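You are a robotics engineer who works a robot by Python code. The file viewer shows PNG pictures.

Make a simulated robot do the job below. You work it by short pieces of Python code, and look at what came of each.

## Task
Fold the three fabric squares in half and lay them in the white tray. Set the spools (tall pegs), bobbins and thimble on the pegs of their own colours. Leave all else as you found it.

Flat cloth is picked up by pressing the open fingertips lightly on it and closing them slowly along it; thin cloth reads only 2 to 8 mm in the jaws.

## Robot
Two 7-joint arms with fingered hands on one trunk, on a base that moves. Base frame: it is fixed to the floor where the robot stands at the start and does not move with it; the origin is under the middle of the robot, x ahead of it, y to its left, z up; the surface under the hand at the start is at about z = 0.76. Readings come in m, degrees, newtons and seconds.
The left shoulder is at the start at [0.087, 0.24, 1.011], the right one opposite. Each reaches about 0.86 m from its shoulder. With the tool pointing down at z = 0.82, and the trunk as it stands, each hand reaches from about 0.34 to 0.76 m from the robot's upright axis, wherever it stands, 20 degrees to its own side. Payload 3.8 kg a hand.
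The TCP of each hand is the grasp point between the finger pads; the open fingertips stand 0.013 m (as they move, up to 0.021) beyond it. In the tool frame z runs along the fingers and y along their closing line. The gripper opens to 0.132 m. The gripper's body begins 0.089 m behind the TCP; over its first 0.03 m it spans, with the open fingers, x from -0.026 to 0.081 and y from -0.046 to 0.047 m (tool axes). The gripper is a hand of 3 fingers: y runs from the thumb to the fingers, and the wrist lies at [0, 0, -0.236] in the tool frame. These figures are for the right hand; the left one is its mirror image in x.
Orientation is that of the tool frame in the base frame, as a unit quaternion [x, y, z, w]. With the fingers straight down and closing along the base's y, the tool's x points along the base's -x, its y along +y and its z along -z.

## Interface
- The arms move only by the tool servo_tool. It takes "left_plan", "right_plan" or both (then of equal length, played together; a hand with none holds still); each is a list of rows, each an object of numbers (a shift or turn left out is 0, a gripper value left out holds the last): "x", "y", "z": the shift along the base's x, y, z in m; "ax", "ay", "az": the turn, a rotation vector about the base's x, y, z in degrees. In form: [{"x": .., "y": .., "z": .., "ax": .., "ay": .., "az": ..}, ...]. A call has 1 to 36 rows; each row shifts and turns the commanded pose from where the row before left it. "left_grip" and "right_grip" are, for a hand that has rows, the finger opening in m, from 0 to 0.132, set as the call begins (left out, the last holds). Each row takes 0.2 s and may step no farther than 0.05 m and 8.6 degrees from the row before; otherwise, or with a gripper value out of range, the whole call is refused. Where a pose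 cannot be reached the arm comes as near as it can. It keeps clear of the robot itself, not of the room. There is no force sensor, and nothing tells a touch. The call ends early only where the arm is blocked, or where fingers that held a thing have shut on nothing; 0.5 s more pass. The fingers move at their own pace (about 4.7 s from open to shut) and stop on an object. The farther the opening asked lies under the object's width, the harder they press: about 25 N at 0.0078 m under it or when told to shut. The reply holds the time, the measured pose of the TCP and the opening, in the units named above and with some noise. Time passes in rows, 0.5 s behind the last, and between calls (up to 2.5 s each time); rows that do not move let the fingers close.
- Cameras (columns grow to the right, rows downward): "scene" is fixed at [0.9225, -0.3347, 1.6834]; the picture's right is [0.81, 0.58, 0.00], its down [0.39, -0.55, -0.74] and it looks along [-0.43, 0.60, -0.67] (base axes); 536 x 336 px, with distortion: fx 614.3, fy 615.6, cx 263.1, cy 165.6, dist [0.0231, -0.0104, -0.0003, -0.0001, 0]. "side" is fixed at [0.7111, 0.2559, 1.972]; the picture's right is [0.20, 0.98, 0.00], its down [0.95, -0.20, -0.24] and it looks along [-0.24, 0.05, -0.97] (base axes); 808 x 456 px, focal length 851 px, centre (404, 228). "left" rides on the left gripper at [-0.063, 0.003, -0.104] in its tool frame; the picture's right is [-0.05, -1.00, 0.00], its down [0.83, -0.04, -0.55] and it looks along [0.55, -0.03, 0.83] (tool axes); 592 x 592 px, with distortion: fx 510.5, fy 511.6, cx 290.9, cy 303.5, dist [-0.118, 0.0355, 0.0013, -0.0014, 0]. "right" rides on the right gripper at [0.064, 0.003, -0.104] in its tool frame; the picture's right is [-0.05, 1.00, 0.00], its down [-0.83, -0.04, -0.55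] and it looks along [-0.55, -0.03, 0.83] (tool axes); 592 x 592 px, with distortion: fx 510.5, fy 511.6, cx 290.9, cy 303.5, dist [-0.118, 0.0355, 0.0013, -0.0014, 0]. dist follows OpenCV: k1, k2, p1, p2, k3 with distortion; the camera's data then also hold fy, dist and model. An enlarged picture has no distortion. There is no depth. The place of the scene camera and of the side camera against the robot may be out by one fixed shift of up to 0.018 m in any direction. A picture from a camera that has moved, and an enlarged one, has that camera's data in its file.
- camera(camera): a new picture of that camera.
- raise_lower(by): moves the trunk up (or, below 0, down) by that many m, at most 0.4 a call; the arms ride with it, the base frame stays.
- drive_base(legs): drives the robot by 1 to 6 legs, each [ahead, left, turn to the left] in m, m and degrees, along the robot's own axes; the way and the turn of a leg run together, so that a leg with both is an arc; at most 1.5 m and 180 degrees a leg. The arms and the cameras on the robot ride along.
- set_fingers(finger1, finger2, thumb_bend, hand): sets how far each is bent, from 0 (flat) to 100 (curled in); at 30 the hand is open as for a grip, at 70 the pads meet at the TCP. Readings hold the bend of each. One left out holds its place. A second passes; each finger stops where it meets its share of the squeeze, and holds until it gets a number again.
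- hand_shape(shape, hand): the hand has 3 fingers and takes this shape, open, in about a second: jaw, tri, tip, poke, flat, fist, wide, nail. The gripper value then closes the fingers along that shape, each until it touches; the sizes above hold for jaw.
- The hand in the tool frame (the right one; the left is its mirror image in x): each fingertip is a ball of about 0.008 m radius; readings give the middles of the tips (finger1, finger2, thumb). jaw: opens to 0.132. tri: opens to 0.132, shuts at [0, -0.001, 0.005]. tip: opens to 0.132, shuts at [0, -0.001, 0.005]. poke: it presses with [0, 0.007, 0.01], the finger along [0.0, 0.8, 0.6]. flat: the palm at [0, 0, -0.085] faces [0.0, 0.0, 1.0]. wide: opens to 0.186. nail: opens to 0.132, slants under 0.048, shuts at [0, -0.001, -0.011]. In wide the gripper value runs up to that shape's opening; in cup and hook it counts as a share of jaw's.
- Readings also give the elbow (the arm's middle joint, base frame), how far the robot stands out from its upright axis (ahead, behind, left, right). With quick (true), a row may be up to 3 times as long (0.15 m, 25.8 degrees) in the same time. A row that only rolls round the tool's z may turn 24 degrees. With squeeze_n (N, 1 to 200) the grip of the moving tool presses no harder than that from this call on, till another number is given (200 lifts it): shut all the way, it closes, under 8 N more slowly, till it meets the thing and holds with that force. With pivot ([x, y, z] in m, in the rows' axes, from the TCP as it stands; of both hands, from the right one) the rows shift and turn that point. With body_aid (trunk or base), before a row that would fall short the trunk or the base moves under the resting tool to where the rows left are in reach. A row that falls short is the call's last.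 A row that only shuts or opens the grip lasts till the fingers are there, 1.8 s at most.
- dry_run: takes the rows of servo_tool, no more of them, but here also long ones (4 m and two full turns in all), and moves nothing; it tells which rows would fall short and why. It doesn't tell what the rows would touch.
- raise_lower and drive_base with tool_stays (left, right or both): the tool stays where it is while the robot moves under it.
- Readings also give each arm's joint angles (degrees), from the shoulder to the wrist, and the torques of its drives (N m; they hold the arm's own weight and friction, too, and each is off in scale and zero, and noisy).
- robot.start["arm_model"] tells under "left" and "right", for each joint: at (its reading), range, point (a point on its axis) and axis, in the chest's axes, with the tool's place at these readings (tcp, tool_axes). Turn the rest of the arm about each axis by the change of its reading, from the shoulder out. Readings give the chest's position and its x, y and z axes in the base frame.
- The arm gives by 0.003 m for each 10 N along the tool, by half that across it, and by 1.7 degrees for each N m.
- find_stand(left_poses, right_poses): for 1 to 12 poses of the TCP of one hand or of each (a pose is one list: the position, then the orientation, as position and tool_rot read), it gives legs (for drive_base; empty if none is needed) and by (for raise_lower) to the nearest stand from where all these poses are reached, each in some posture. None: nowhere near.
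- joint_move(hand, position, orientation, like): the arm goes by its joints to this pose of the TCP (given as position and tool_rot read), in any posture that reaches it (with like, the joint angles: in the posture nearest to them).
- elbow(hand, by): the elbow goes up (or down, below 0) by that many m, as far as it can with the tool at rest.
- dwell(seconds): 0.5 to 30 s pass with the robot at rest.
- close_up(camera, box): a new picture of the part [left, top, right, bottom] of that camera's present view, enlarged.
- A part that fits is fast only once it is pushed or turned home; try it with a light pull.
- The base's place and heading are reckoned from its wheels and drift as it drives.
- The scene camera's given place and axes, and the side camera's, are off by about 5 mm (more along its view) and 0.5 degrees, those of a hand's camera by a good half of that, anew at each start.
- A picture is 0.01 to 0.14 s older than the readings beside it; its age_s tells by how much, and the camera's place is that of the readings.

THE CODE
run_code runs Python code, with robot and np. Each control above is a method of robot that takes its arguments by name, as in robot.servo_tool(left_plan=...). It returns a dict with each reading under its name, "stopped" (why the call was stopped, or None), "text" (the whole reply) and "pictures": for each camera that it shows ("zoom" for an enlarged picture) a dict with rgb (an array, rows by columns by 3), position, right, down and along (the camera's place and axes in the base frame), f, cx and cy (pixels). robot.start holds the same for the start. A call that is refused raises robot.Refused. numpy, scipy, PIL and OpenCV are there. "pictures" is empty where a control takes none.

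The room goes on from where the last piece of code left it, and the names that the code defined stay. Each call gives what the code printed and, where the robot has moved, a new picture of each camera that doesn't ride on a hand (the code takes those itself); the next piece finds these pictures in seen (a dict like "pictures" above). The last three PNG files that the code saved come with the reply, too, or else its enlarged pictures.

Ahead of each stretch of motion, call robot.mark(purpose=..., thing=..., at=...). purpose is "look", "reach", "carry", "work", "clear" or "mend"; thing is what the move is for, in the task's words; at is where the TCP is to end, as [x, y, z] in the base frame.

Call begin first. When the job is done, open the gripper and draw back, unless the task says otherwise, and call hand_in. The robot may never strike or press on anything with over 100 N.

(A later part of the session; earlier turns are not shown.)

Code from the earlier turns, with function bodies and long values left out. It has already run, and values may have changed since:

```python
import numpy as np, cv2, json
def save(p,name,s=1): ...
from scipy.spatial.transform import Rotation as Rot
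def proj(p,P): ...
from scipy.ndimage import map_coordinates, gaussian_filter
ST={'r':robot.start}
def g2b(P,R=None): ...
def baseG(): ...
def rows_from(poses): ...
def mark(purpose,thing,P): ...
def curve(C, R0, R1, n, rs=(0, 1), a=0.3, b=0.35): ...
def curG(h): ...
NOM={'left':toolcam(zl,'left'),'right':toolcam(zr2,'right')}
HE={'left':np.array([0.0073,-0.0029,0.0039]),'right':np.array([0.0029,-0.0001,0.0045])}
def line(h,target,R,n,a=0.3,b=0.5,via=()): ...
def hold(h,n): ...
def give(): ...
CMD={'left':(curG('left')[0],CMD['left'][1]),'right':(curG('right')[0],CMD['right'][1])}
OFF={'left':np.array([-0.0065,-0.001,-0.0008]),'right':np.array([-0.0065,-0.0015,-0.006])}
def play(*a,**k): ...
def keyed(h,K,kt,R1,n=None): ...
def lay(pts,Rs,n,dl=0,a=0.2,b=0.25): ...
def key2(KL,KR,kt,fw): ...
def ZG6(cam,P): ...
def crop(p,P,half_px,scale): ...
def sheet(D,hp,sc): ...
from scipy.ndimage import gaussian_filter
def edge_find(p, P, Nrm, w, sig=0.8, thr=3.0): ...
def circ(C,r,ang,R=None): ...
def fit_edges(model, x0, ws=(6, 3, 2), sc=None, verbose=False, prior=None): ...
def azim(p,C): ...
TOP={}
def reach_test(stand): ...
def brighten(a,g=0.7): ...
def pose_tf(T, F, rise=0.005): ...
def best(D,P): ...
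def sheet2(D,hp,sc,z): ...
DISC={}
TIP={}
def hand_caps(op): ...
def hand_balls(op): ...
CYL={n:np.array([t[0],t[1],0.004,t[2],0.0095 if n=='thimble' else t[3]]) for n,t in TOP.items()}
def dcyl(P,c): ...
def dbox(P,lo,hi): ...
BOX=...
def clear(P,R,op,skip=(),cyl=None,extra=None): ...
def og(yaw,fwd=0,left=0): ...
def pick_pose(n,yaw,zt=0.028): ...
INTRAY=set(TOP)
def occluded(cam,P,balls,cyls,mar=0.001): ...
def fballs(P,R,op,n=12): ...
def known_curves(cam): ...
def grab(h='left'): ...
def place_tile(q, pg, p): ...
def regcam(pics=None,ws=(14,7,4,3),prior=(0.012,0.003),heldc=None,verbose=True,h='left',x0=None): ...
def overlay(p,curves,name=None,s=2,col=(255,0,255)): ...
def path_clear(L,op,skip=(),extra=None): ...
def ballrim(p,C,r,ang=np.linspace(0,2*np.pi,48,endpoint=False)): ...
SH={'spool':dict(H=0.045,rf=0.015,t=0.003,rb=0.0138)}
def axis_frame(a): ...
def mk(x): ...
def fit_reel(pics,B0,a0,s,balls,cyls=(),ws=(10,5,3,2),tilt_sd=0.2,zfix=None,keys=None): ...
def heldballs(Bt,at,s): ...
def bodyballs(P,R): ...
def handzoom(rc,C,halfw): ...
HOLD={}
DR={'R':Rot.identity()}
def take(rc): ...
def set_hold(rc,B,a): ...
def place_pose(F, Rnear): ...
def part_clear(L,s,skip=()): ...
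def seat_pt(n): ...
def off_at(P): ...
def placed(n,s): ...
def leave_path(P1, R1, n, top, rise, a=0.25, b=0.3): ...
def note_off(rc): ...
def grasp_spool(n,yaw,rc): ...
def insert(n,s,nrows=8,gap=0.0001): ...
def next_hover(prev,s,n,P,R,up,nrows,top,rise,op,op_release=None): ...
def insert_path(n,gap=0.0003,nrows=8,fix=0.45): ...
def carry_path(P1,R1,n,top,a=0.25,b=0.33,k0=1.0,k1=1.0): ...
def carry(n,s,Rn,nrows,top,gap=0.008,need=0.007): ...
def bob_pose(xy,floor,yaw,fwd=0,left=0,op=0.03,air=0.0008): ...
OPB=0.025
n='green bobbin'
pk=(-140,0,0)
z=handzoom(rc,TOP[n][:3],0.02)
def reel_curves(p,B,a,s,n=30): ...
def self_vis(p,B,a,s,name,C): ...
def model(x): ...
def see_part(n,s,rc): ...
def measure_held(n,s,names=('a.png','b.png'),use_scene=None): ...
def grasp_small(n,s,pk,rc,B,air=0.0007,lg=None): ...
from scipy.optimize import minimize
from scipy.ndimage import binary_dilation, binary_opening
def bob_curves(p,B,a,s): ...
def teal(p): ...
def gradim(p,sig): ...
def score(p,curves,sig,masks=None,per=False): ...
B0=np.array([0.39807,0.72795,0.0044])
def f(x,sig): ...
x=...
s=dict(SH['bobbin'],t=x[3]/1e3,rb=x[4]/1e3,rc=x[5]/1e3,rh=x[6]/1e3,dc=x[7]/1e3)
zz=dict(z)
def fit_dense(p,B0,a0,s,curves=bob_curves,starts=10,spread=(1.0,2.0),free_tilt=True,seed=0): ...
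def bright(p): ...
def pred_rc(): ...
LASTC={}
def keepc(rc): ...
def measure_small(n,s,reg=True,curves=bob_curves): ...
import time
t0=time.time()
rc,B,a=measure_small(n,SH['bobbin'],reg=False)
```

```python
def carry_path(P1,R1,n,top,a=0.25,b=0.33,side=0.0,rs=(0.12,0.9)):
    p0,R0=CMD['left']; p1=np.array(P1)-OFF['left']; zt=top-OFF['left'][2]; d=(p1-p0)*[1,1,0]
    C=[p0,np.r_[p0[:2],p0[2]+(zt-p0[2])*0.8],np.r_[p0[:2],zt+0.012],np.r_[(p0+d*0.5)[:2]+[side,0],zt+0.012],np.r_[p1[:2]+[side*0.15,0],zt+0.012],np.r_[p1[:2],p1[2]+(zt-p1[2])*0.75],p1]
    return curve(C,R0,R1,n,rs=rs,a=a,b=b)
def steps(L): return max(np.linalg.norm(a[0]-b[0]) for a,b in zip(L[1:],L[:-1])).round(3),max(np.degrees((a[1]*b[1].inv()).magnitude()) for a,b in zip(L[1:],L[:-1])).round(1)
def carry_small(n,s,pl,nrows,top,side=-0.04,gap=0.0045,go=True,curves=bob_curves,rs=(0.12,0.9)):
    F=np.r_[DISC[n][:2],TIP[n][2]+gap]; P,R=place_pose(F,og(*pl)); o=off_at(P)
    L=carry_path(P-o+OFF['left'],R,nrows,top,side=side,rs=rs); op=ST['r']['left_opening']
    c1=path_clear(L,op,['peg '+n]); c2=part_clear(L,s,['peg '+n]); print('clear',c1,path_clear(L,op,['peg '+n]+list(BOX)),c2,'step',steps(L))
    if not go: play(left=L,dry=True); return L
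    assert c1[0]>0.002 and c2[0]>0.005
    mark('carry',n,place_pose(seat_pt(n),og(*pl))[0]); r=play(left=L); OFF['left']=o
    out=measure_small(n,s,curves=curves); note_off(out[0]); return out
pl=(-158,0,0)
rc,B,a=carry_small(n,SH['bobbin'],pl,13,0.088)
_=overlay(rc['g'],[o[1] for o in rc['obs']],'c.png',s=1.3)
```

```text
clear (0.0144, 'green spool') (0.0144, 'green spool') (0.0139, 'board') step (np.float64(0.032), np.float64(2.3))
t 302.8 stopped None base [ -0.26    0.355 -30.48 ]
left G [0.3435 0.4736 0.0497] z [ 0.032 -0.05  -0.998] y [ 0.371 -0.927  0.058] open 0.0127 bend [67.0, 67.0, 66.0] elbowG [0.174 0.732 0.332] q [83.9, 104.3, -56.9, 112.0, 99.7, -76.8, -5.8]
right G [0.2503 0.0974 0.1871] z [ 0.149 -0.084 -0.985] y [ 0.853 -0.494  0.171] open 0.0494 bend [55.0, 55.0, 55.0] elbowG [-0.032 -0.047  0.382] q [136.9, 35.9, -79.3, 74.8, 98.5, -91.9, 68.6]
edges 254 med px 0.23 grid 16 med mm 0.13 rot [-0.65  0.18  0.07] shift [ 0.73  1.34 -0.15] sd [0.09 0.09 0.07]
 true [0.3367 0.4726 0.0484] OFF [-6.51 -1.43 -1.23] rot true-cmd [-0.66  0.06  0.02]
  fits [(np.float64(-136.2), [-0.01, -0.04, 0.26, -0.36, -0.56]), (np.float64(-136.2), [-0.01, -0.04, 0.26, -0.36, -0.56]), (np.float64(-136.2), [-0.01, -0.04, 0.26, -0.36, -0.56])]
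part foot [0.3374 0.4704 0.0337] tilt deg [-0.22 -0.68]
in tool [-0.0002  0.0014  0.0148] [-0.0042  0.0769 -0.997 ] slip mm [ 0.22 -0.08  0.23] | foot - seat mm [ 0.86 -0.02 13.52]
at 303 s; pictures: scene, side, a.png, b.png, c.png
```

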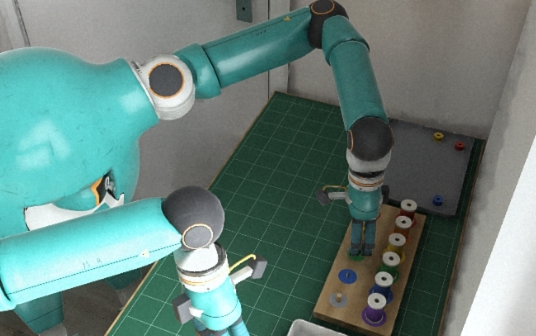

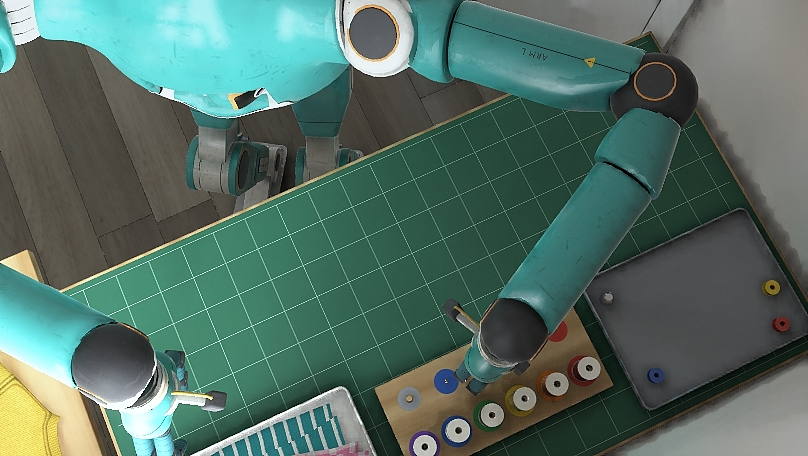

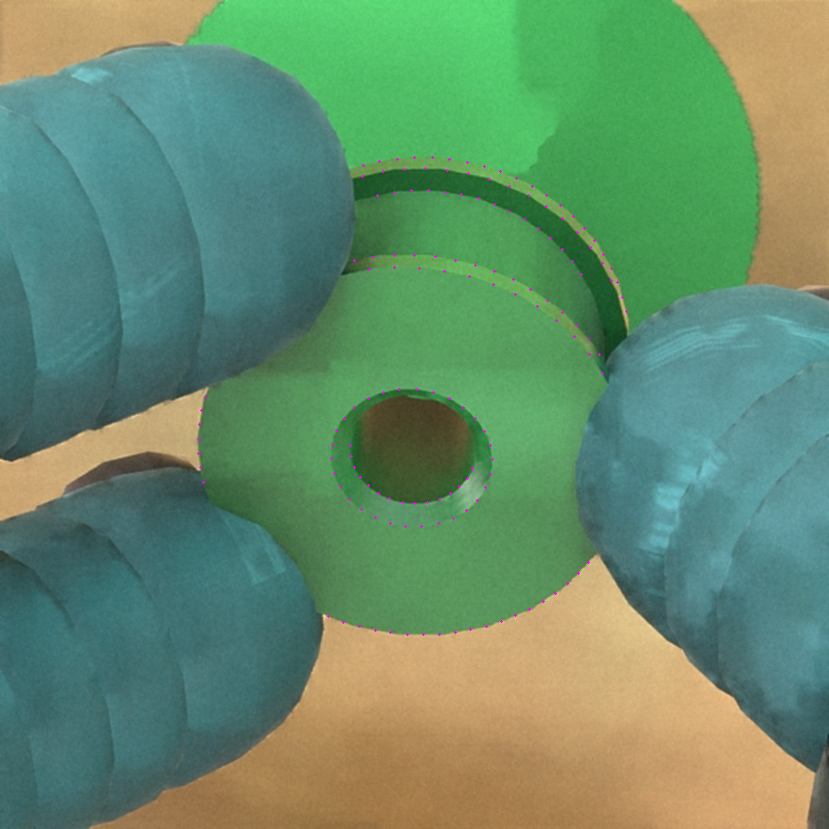

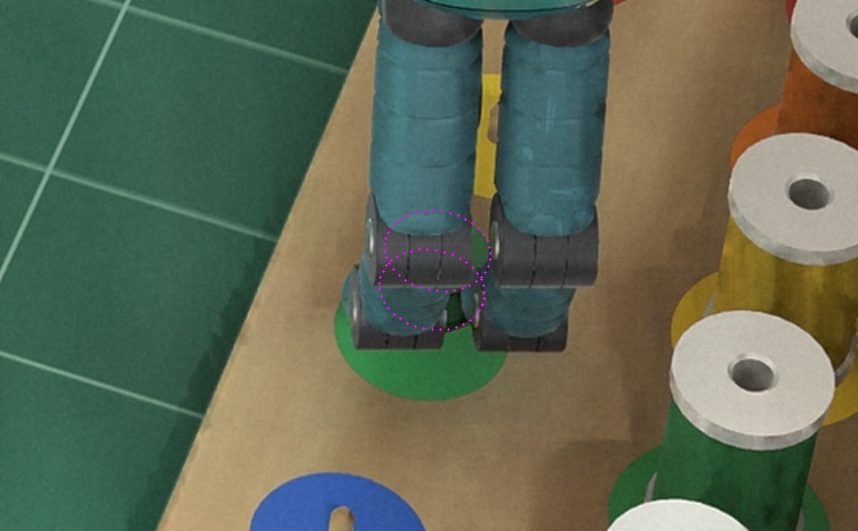

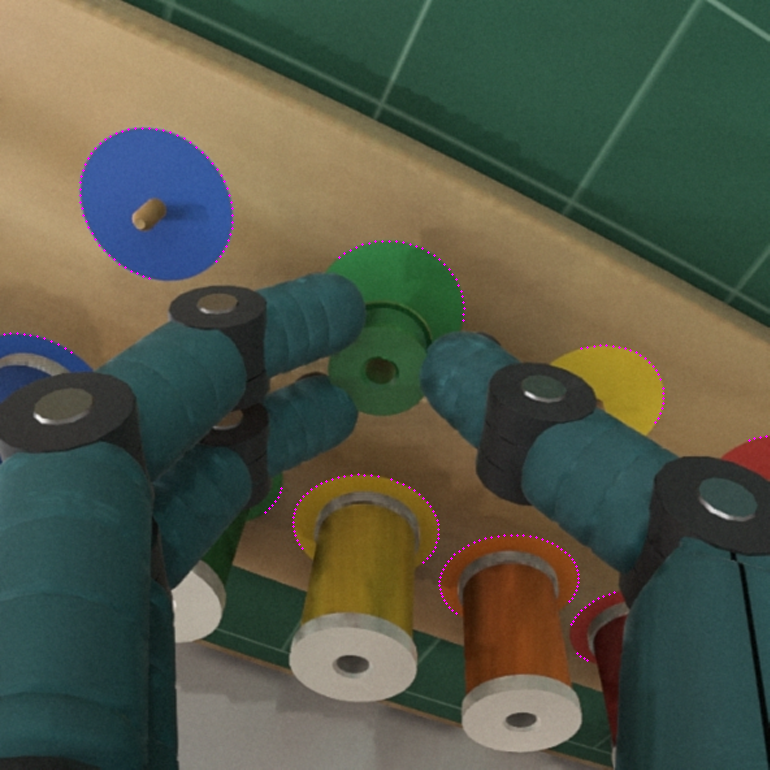

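```python
def insert_small(n,s,nrows=6,gap=0.0,curves=bob_curves,tol=0.0013):
    r=play(left=insert_path(n,gap,nrows),quiet=True); print('give',give()['left'])
    rc,B,a=measure_small(n,s,curves=curves); d=B-seat_pt(n)
    ok=np.hypot(d[0],d[1])<tol and d[2]<0.0013 and not r['stopped']; print('seated',ok); return ok
BIAS=np.zeros(3)
insert_small(n,SH['bobbin'])
```

```text
give [-0.22  0.16 -0.07]
edges 219 med px 0.26 grid 15 med mm 0.08 rot [-0.66  0.17  0.1 ] shift [0.65 1.34 1.63] sd [0.1  0.1  0.08]
 true [0.3359 0.4732 0.0359] OFF [-6.44 -1.05 -0.14] rot true-cmd [-0.59  0.14  0.03]
  fits [(np.float64(-126.5), [-0.01, -0.0, -0.04, 0.02, -0.1]), (np.float64(-126.5), [-0.01, -0.0, -0.05, 0.02, -0.1]), (np.float64(-126.5), [-0.01, -0.0, -0.04, 0.02, -0.1])]
part foot [0.3366 0.4708 0.0213] tilt deg [ 0.1  -0.17]
in tool [-0.0002  0.0014  0.0147] [-0.0044  0.0786 -0.9969] slip mm [-0.02 -0.01 -0.04] | foot - seat mm [0.04 0.4  1.13]
seated True
at 304 s; pictures: scene, side, a.png, b.png
```

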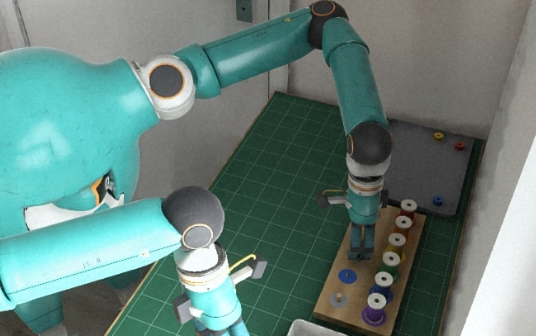

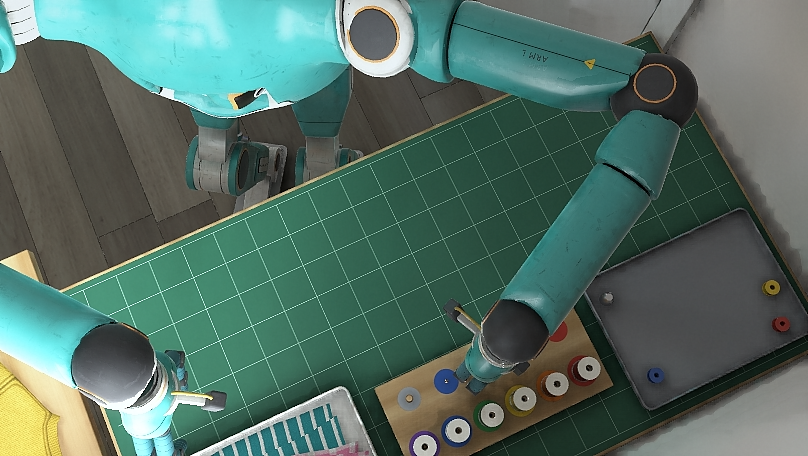

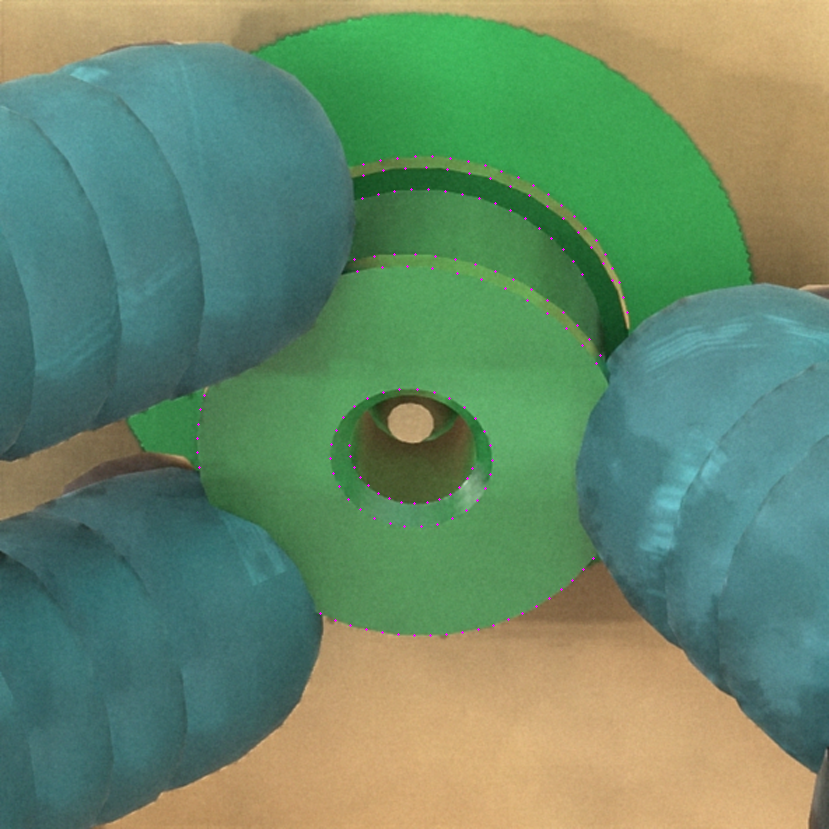

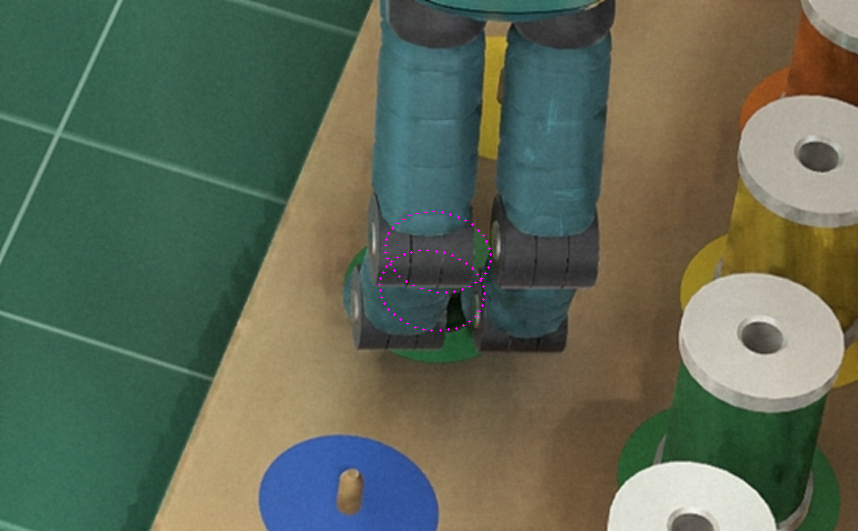

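```python
BP=np.array([0,0.0018,0.0047])
def leave_path(P1,R1,n,top,rise,a=0.25,b=0.33,side=0.0,rs=(0.15,0.9)):
    p0,R0=CMD['left']; p1=np.array(P1)-off_at(P1); zt=top-OFF['left'][2]; d=(p1-p0)*[1,1,0]
    C=[p0,p0+[0,0,rise],p0+[0,0,rise*1.5],np.r_[p0[:2]+[side*0.3,0],zt+0.01],np.r_[(p0+d*0.5)[:2]+[side,0],zt+0.012],np.r_[p1[:2],zt+0.008],np.r_[p1[:2],p1[2]+(zt-p1[2])*0.5],p1]
    return curve(C,R0,R1,n,rs=rs,a=a,b=b)
placed(n,SH['bobbin']); prev=n; n='red bobbin'; pk=(-179,8,2); P,R,hs=bob_pose(TOP[n][:2],0.004,*pk,op=OPB,air=0.0003)
Rc=DR['R'].inv()*R
L=leave_path(P+[0,0,0.022],Rc,17,0.085,0.03,side=-0.07)
print(hs.round(4),steps(L),path_clear(L,OPB),path_clear(L[2:],OPB,[prev]),path_clear(L[8:],OPB))
play(left=L+[(P-off_at(P),Rc)],dry=True)
for extra in (0.003,0.006,0.009):
    print(extra); play(left=L+[(P-off_at(P),Rc),(P-off_at(P)+np.array([0.85,0.53,0])*extra,Rc)],dry=True)
```

```text
[0.012  0.009  0.0124] (np.float64(0.035), np.float64(2.3)) (0.0036, 'green bobbin') (0.0154, 'left wall') (0.0154, 'left wall')
left 18 max step 0.0352 2.26
every row is in reach
left fingertips at the last pose, as now bent (base frame): [[0.641, 0.793, 0.774], [0.664, 0.798, 0.777], [0.645, 0.823, 0.776]]
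0.003
left 19 max step 0.0352 2.26
every row is in reach
left fingertips at the last pose, as now bent (base frame): [[0.643, 0.795, 0.774], [0.666, 0.8, 0.777], [0.647, 0.825, 0.776]]
0.006
left 19 max step 0.0352 2.26
every row is in reach
left fingertips at the last pose, as now bent (base frame): [[0.645, 0.797, 0.774], [0.668, 0.802, 0.777], [0.65, 0.827, 0.776]]
0.009
left 19 max step 0.0352 2.26
every row is in reach
left fingertips at the last pose, as now bent (base frame): [[0.647, 0.8, 0.774], [0.67, 0.804, 0.777], [0.652, 0.83, 0.776]]
at 304 s; pictures: scene, side
```

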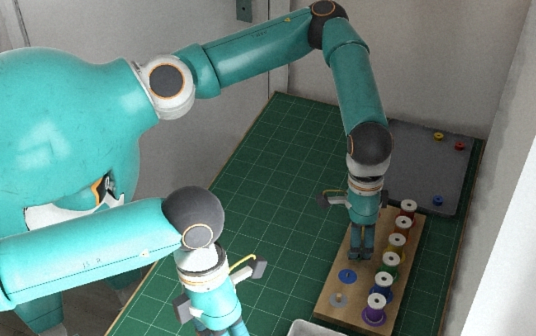

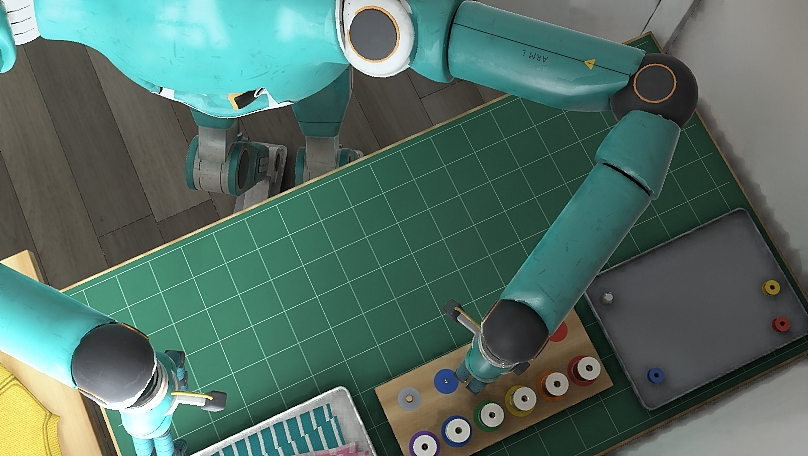

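```python
pk=(-179,7.2,1.2); P,R,hs=bob_pose(TOP[n][:2],0.004,*pk,op=OPB,air=0.0003); Rc=DR['R'].inv()*R
L=leave_path(P+[0,0,0.022],Rc,17,0.085,0.03,side=-0.07)
print(hs.round(4),steps(L),path_clear(L,OPB),path_clear(L[2:],OPB,[prev]))
rows=rows_from([g2b(p,R_) for p,R_ in L+[(P-off_at(P),Rc),(P-off_at(P)+np.array([0.85,0.53,0])*0.004,Rc)]])
t=robot.dry_run(left_plan=rows)['text']; print(t[:200]); assert t.startswith('every row')
def go_hover(prev,n,P,L,rise=0.03):
    mark('clear',prev,CMD['left'][0]+OFF['left']+[0,0,rise]); play(left=hold('left',1),lg=OPB,quiet=True)
    mark('reach',n,P); play(left=L); OFF['left']=off_at(P); print('give',give()['left'])
    rc=regcam(); overlay(bright(rc['g']),[o[1] for o in rc['obs']],'a.png',s=1.3); keepc(rc)
    save(ZG6('scene',seat_pt(prev)+[0,0,0.01]),'b.png',1.5); return rc
def see_part(n,s,rc,curves=bob_curves):
    z=handzoom(rc,TOP[n][:3]-[0,0,s['H']*0.3],0.02); ST['z']=z
    B,a,cv=fit_dense(z,np.r_[TOP[n][:2],0.004],np.array([0,0,1.]),s,curves,starts=5,free_tilt=False); overlay(bright(z),[C[::2] for C in cv],'c.png',s=1.2); return B
rc=go_hover(prev,n,P,L); B=see_part(n,SH['bobbin'],rc)
```

```text
[0.0112 0.009  0.012 ] (np.float64(0.035), np.float64(2.2)) (0.0036, 'green bobbin') (0.0147, 'left wall')
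every row is in reach
left fingertips at the last pose, as now bent (base frame): [[0.644, 0.796, 0.774], [0.667, 0.801, 0.777], [0.648, 0.826, 0.776]]
t 309.3 stopped None base [ -0.26    0.355 -30.48 ]
left G [0.4683 0.8782 0.0437] z [ 0.127 -0.01  -0.992] y [ 0.013 -1.     0.012] open 0.025 bend [63.0, 63.0, 62.0] elbowG [0.178 0.735 0.302] q [77.7, 101.7, -85.4, 29.0, 134.8, -75.3, -114.6]
right G [0.2503 0.0973 0.1871] z [ 0.149 -0.084 -0.985] y [ 0.853 -0.494  0.171] open 0.0494 bend [55.0, 55.0, 55.0] elbowG [-0.032 -0.047  0.382] q [136.9, 35.9, -79.3, 74.8, 98.5, -92.0, 68.6]
give [ 0.25 -0.01  0.46]
edges 79 med px 0.13 grid 0 med mm 0.00 rot [-0.36  0.02  0.17] shift [-0.14 -0.1  -1.47] sd [0.43 1.22 0.43]
 true [0.4622 0.8765 0.0404] OFF [-5.84 -1.69 -2.83] rot true-cmd [-0.33  0.07  0.2 ]
  fits [(np.float64(-173.9), [-0.02, -0.01, -0.7, 0.43, 0.55]), (np.float64(-173.9), [-0.02, -0.01, -0.7, 1.13, 1.52]), (np.float64(-173.9), [-0.02, -0.01, -0.7, -2.83, -1.68])]
part foot [0.4624 0.875  0.0046] tilt deg [0. 0.]
at 309 s; pictures: scene, side, a.png, b.png, c.png
```

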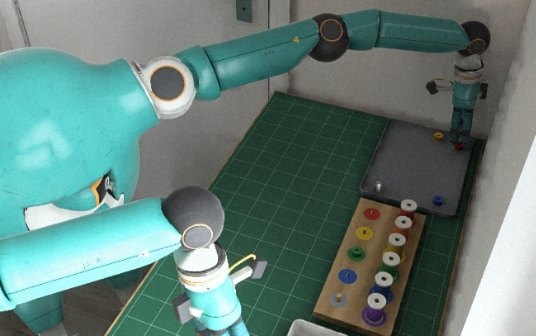

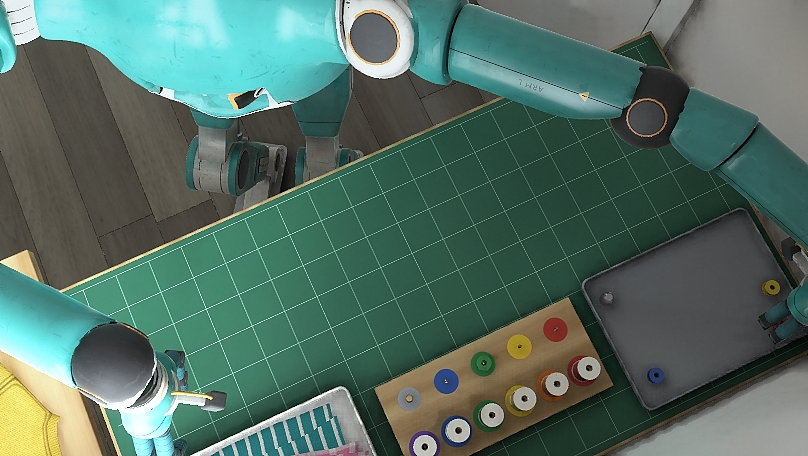

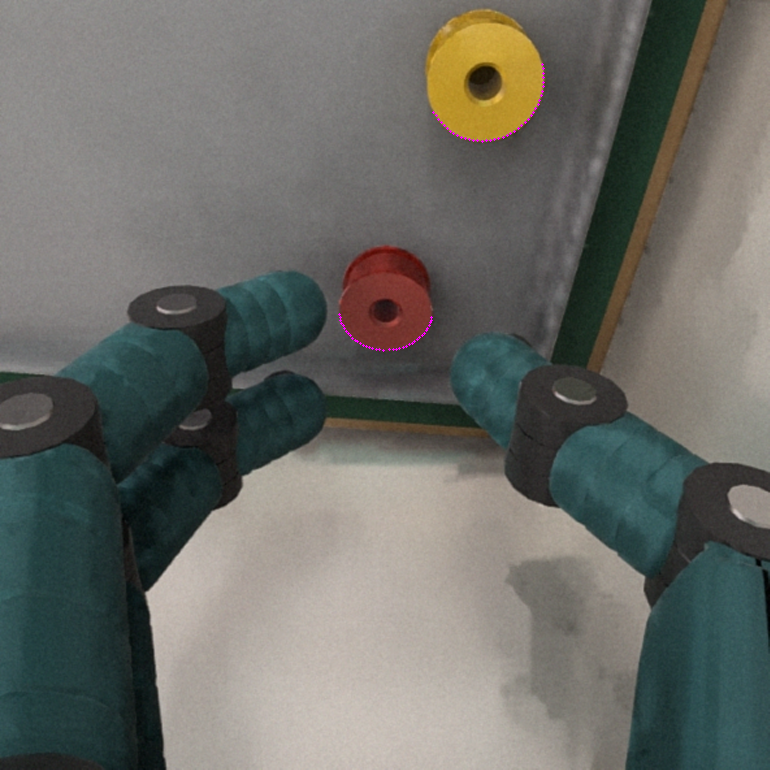

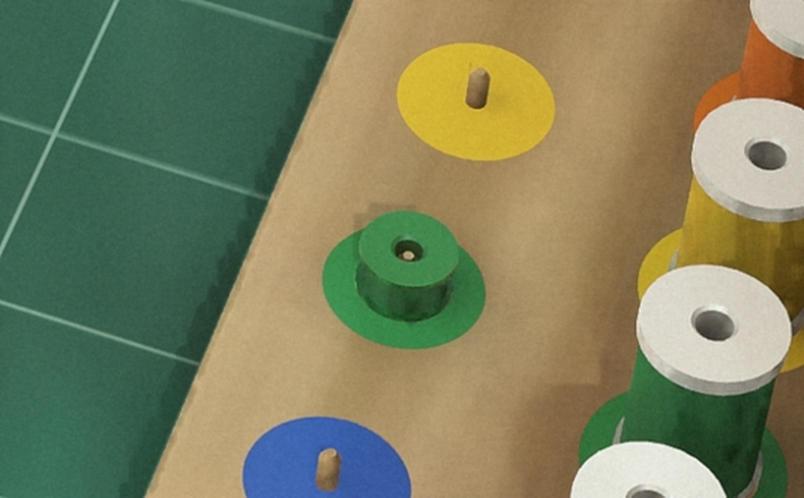

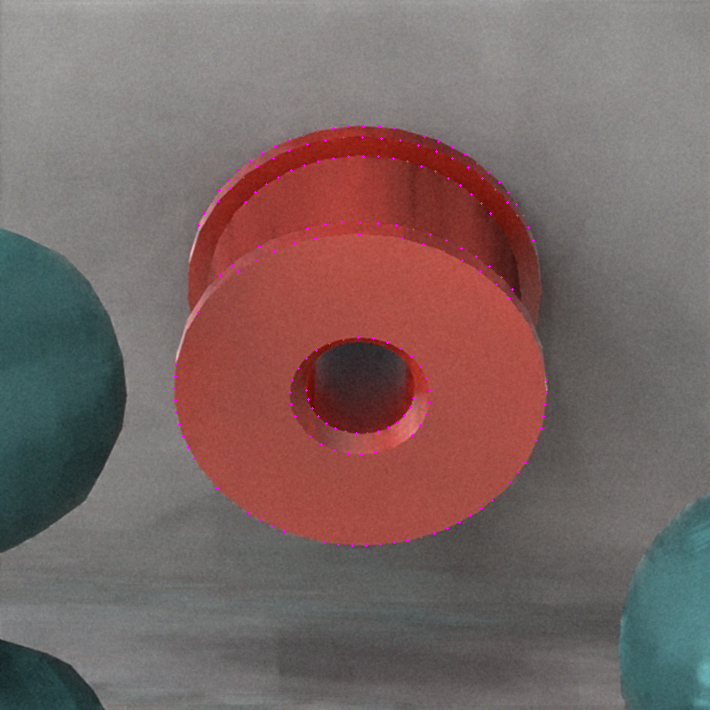

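```python
def grasp_small(n,s,pk,rc,B,air=0.0003,curves=bob_curves,op=None,nrows=4):
    op=op or OPB
    take(rc); keepc(rc); note_off(rc); P,Rt,hs=bob_pose(B[:2],B[2],*pk,op=op,air=air); R=CMD['left'][1]
    L=line('left',P,R,nrows,a=0.35,b=0.6); print('clear',path_clear(L,op,[n]),path_clear(L,op),hs.round(4))
    r=play(left=L,quiet=True); assert not r['stopped']; g=give()['left']; print('give',g,r['left_opening']); assert abs(g).max()<1.6
    r=play(left=hold('left',1),lg=0.0,squeeze_n=8,quiet=True); print('open',r['left_opening'],r['left_fingertips'])
    INTRAY.discard(n); CYL.pop(n); Rt=DR['R']*R
    HOLD['B']=Rt.inv().apply(B-P); HOLD['a']=Rt.inv().apply([0,0,1])
    return measure_small(n,s,reg=False,curves=curves)
rc,B,a=grasp_small(n,SH['bobbin'],pk,rc,B-[0,0,0.0003],air=0.0001)
```

```text
clear (0.0036, 'rim far') (0.0036, 'rim far') [0.011  0.0088 0.0118]
give [0.58 0.32 0.71] 0.025
open 0.0124 [[-0.0118, 0.0127, 0.0049], [0.0116, 0.0118, 0.0047], [-0.0001, -0.0148, 0.0053]]
  fits [(np.float64(-128.1), [0.16, -0.74, -1.38, 0.2, -0.69]), (np.float64(-128.1), [0.16, -0.74, -1.38, 0.2, -0.69]), (np.float64(-128.1), [0.16, -0.74, -1.38, 0.2, -0.69])]
part foot [0.461  0.8755 0.0048] tilt deg [ 0.2  -0.69]
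in tool [-0.0028  0.0014  0.0145] [ 0.13    0.0303 -0.991 ] slip mm [-1.39 -0.22 -0.77] | foot - seat mm [124.48 292.94 -15.39]
at 312 s; pictures: scene, side, a.png, b.png
```

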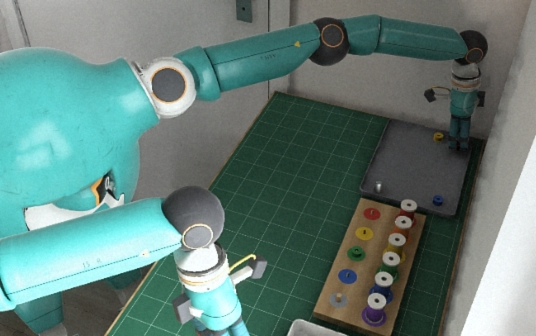

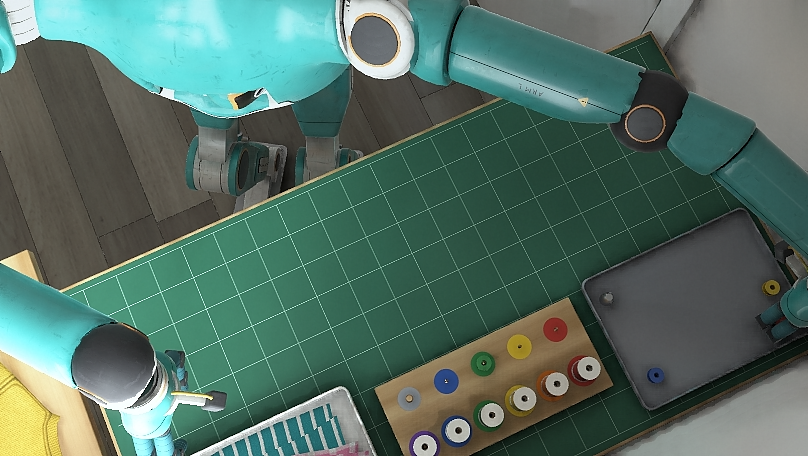

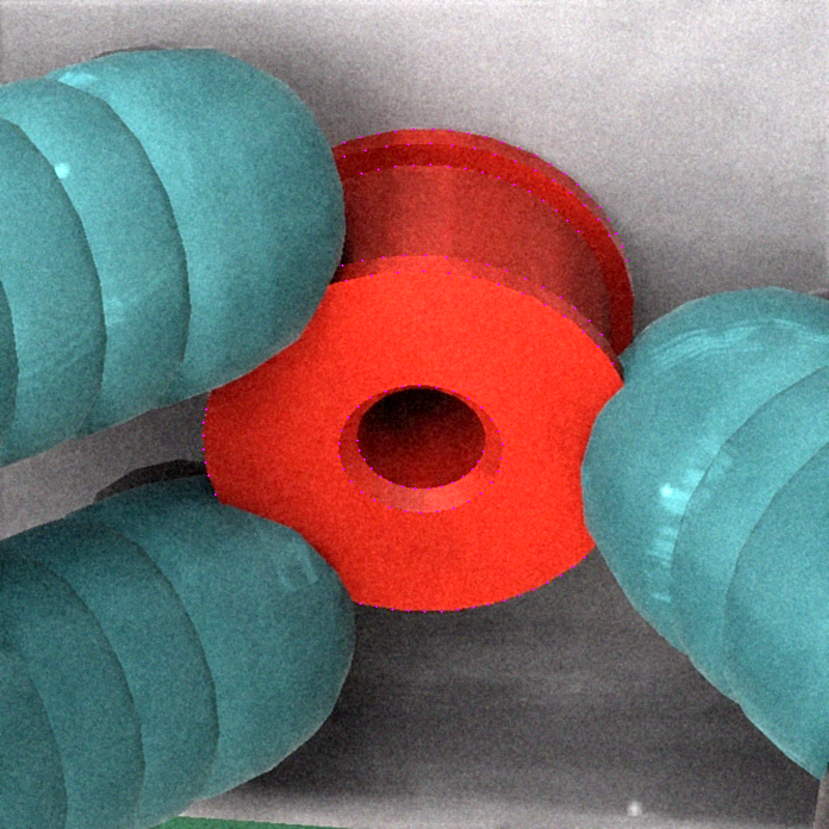

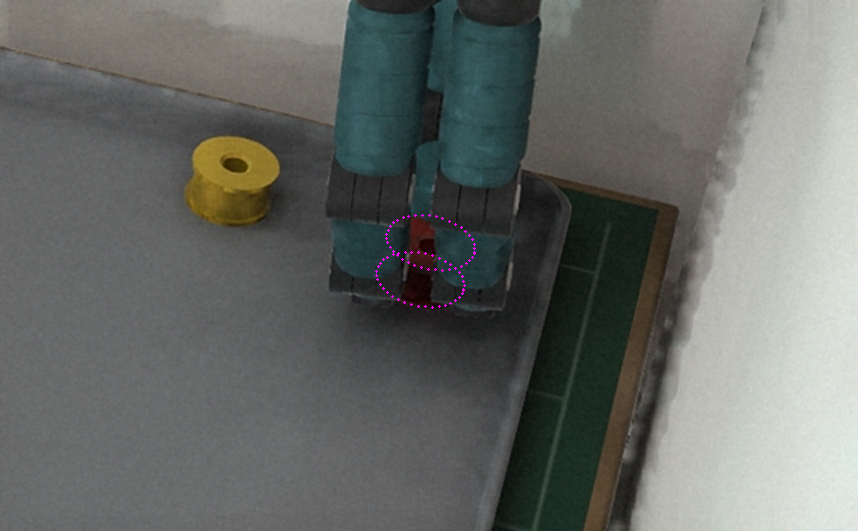

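```python
pl=(-168,7,1)
L=carry_small(n,SH['bobbin'],pl,14,0.085,side=-0.06,go=False)
rc,B,a=carry_small(n,SH['bobbin'],pl,14,0.085,side=-0.06)
_=overlay(rc['g'],[o[1] for o in rc['obs']],'c.png',s=1.3)
```

```text
clear (0.0043, 'rim far') (0.0213, 'orange spool') (0.0122, 'board') step (np.float64(0.034), np.float64(1.2))
left 14 max step 0.0343 1.25
every row is in reach
left fingertips at the last pose, as now bent (base frame): [[0.592, 0.479, 0.803], [0.614, 0.49, 0.806], [0.591, 0.509, 0.804]]
clear (0.0043, 'rim far') (0.0213, 'orange spool') (0.0122, 'board') step (np.float64(0.034), np.float64(1.2))
t 315.0 stopped None base [ -0.26    0.355 -30.48 ]
left G [0.3442 0.5849 0.0503] z [ 0.132 -0.    -0.991] y [ 0.196 -0.98   0.027] open 0.0118 bend [67.0, 68.0, 66.0] elbowG [0.102 0.769 0.389] q [80.4, 122.5, -66.3, 116.2, 101.3, -62.8, -29.3]
right G [0.2503 0.0974 0.187 ] z [ 0.149 -0.084 -0.985] y [ 0.853 -0.494  0.171] open 0.0494 bend [55.0, 55.0, 55.0] elbowG [-0.032 -0.047  0.382] q [136.9, 35.9, -79.3, 74.8, 98.5, -92.0, 68.6]
edges 159 med px 0.15 grid 3 med mm 0.04 rot [-0.59  0.11  0.04] shift [ 1.06  0.57 -0.14] sd [0.12 0.11 0.13]
 true [0.3378 0.5833 0.0491] OFF [-6.43 -2.47 -0.87] rot true-cmd [-0.72  0.28 -0.09]
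  fits [(np.float64(-134.0), [-0.07, -0.14, 0.4, 2.01, -0.93]), (np.float64(-134.0), [-0.07, -0.14, 0.4, 2.01, -0.93]), (np.float64(-134.0), [-0.07, -0.14, 0.4, 2.01, -0.93])]
part foot [0.337  0.5813 0.034 ] tilt deg [ 2.21 -0.54]
in tool [-0.003   0.0012  0.0148] [ 0.1607  0.0531 -0.9856] slip mm [-0.26 -0.21  0.35] | foot - seat mm [ 0.51 -1.19 13.83]
at 315 s; pictures: scene, side, a.png, b.png, c.png
```

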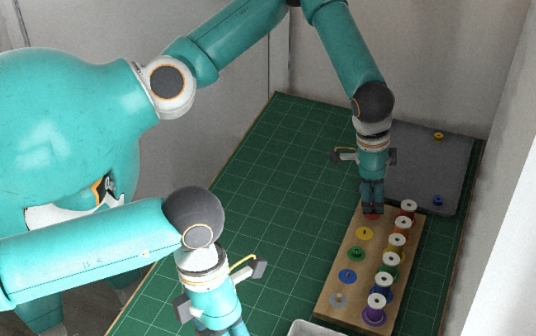

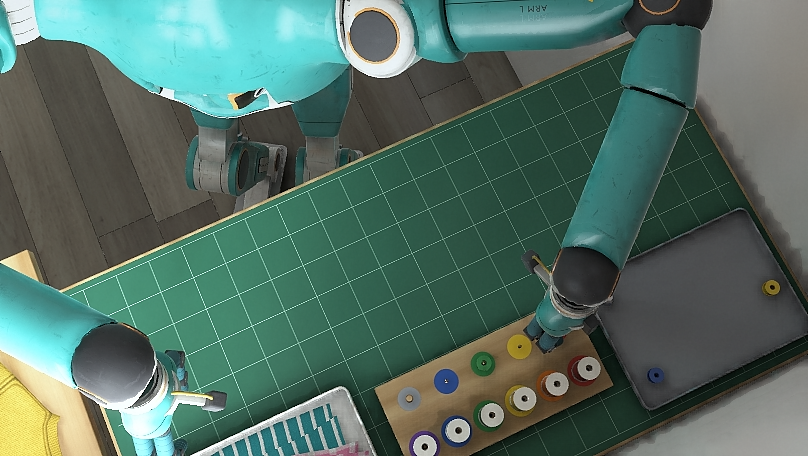

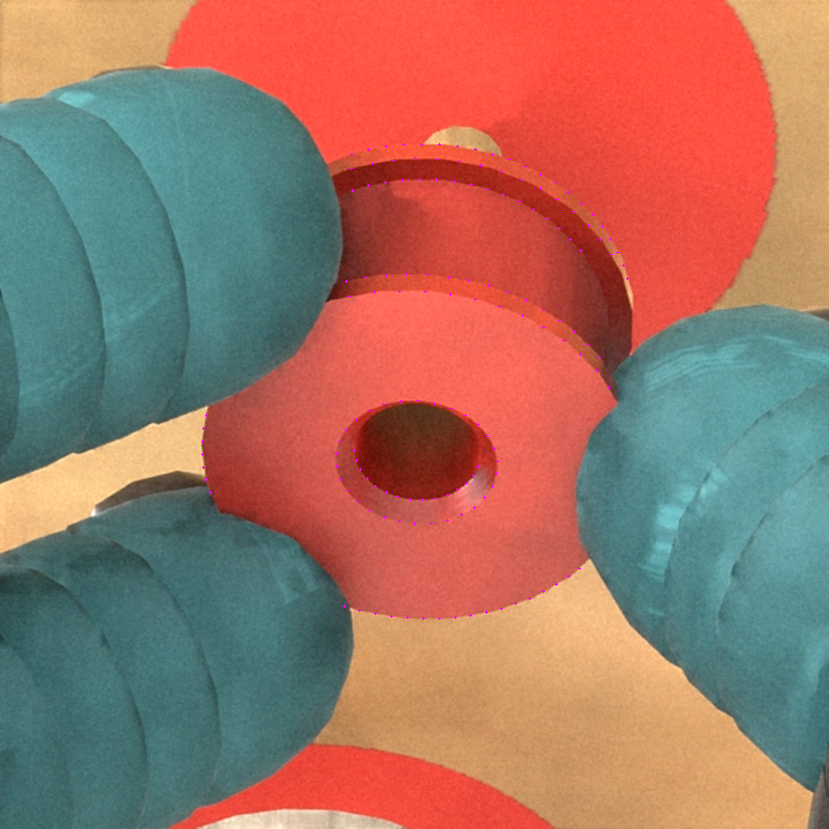

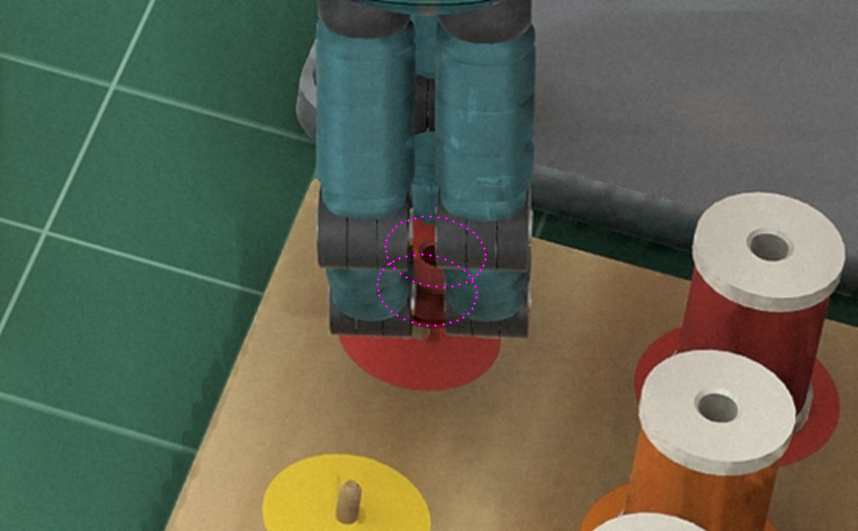

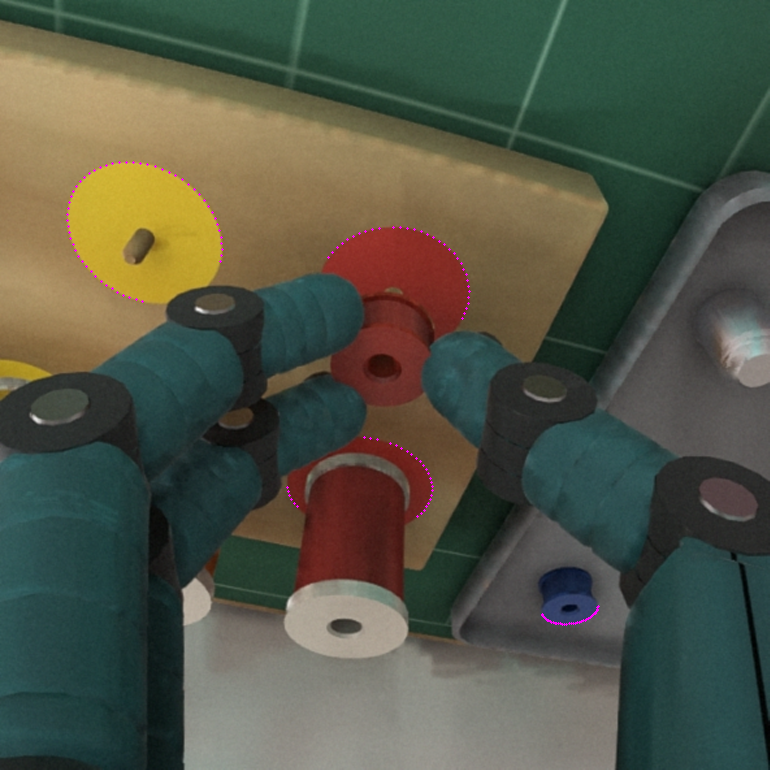

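```python
ok=insert_small(n,SH['bobbin'],nrows=7,gap=-0.0004)
```

```text
give [-0.06 -0.37  1.08]
edges 153 med px 0.14 grid 4 med mm 0.14 rot [-0.53  0.1   0.02] shift [ 0.27  1.89 -0.04] sd [0.08 0.09 0.14]
 true [0.3367 0.5853 0.0356] OFF [-6.4  -1.81 -0.15] rot true-cmd [-0.63  0.09 -0.09]
  fits [(np.float64(-124.9), [0.0, -0.01, -0.02, 0.18, 0.13]), (np.float64(-124.9), [0.0, -0.01, -0.02, 0.17, 0.13]), (np.float64(-124.9), [-0.0, -0.01, -0.02, 0.17, 0.13])]
part foot [0.3365 0.5832 0.0205] tilt deg [-0.01  0.04]
in tool [-0.0031  0.0012  0.0148] [ 0.1642  0.0514 -0.9851] slip mm [-0.06  0.02 -0.02] | foot - seat mm [0.02 0.66 0.32]
seated True
at 317 s; pictures: scene, side, a.png, b.png
```

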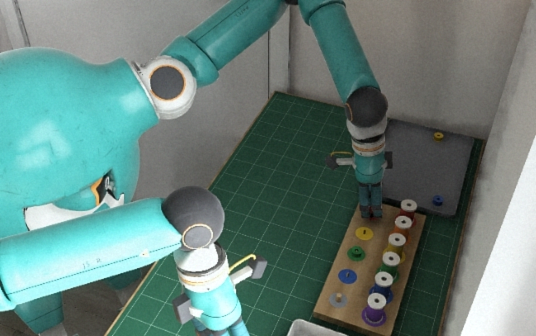

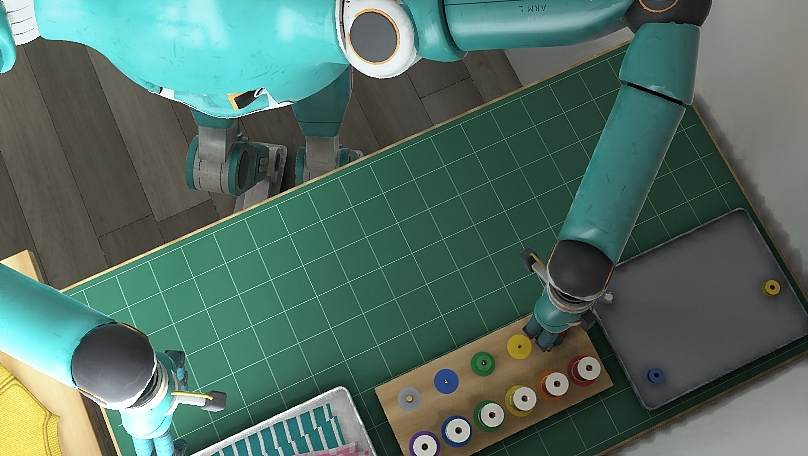

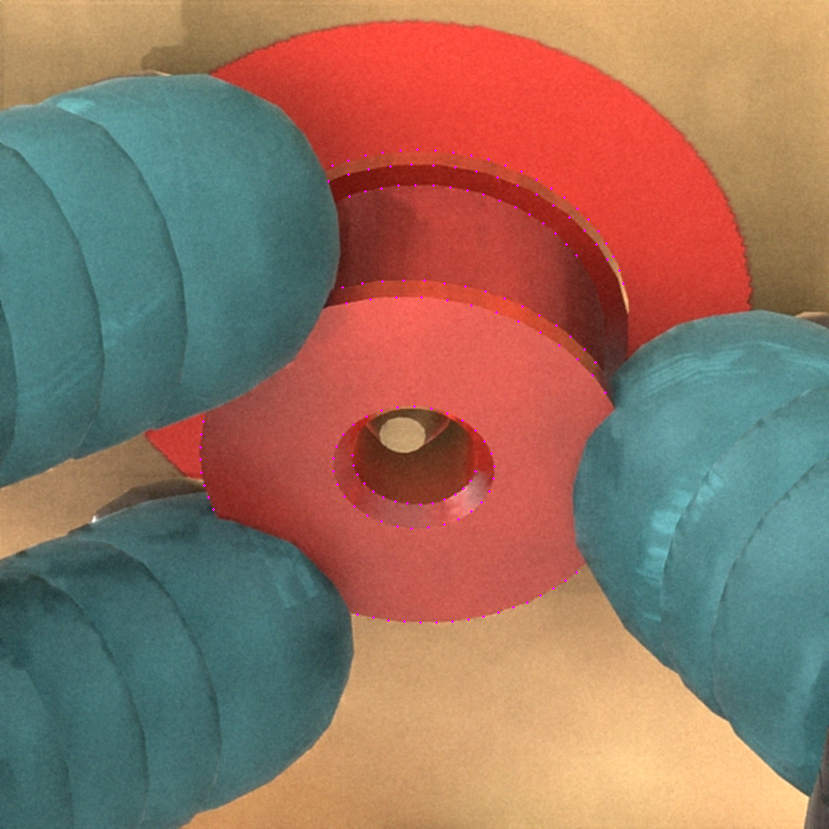

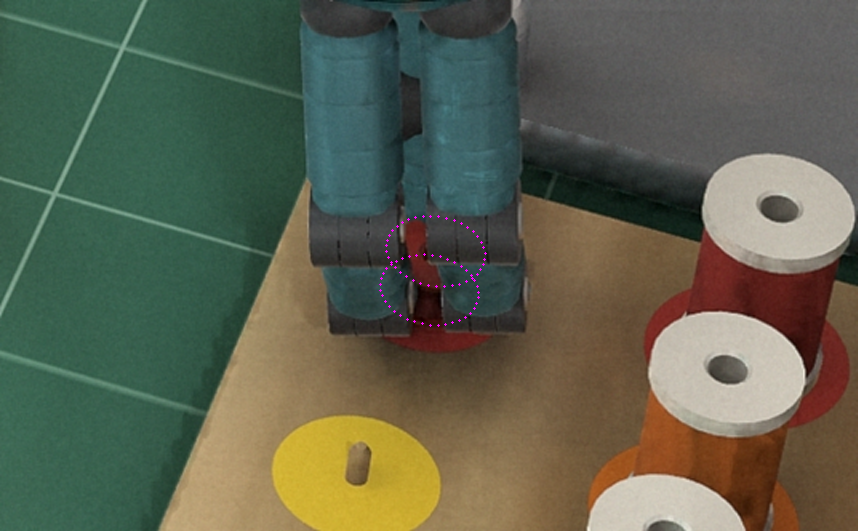

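```python
placed(n,SH['bobbin']); prev=n; n='yellow bobbin'; pk=(-118,0,2.5); P,R,hs=bob_pose(TOP[n][:2],0.004,*pk,op=OPB,air=0.0003); Rc=DR['R'].inv()*R
L=leave_path(P+[0,0,0.022],Rc,14,0.075,0.03,side=-0.02,rs=(0.15,0.85))
print(hs.round(4),steps(L),path_clear(L,OPB),path_clear(L[2:],OPB,[prev]),path_clear(L[7:],OPB),clear(P,R,OPB,[n]))
rows=rows_from([g2b(p,R_) for p,R_ in L+[(P-off_at(P),Rc)]])
t=robot.dry_run(left_plan=rows)['text']; print(t[:200]); assert t.startswith('every row') and path_clear(L[2:],OPB,[prev])[0]>0.008 and path_clear(L,OPB)[0]>0.002
rc=go_hover(prev,n,P,L); B=see_part(n,SH['bobbin'],rc)
```

```text
[0.0103 0.009  0.0099] (np.float64(0.032), np.float64(6.6)) (0.0029, 'red bobbin') (0.0165, 'left wall') (0.0165, 'left wall') (0.0079, 'rim left')
every row is in reach
left fingertips at the last pose, as now bent (base frame): [[0.605, 0.794, 0.774], [0.61, 0.818, 0.774], [0.581, 0.813, 0.775]]
t 321.3 stopped None base [ -0.26    0.355 -30.48 ]
left G [0.4171 0.8916 0.0434] z [ 0.04   0.033 -0.999] y [ 0.882 -0.471  0.02 ] open 0.0256 bend [63.0, 63.0, 62.0] elbowG [0.143 0.759 0.34 ] q [75.1, 111.8, -88.3, 46.6, 134.1, -71.6, -48.8]
right G [0.2503 0.0973 0.1871] z [ 0.149 -0.084 -0.985] y [ 0.853 -0.494  0.171] open 0.0494 bend [55.0, 55.0, 55.0] elbowG [-0.032 -0.047  0.382] q [136.9, 35.9, -79.3, 74.8, 98.5, -92.0, 68.6]
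give [0.73 0.27 0.51]
edges 39 med px 0.09 grid 0 med mm 0.00 rot [-0.08  0.03  0.03] shift [-0.69 -0.48 -0.04] sd [1.43 1.5  0.78]
 true [0.4105 0.8894 0.0409] OFF [-5.91 -1.93 -2.02] rot true-cmd [-0.17 -0.04 -0.06]
  fits [(np.float64(-161.5), [-0.03, -0.03, -0.95, -0.02, 3.31]), (np.float64(-161.5), [-0.03, -0.03, -0.95, 0.66, 0.44]), (np.float64(-161.5), [-0.03, -0.03, -0.95, 0.88, 1.88])]
part foot [0.4121 0.8886 0.0048] tilt deg [0. 0.]
at 321 s; pictures: scene, side, a.png, b.png, c.png
```

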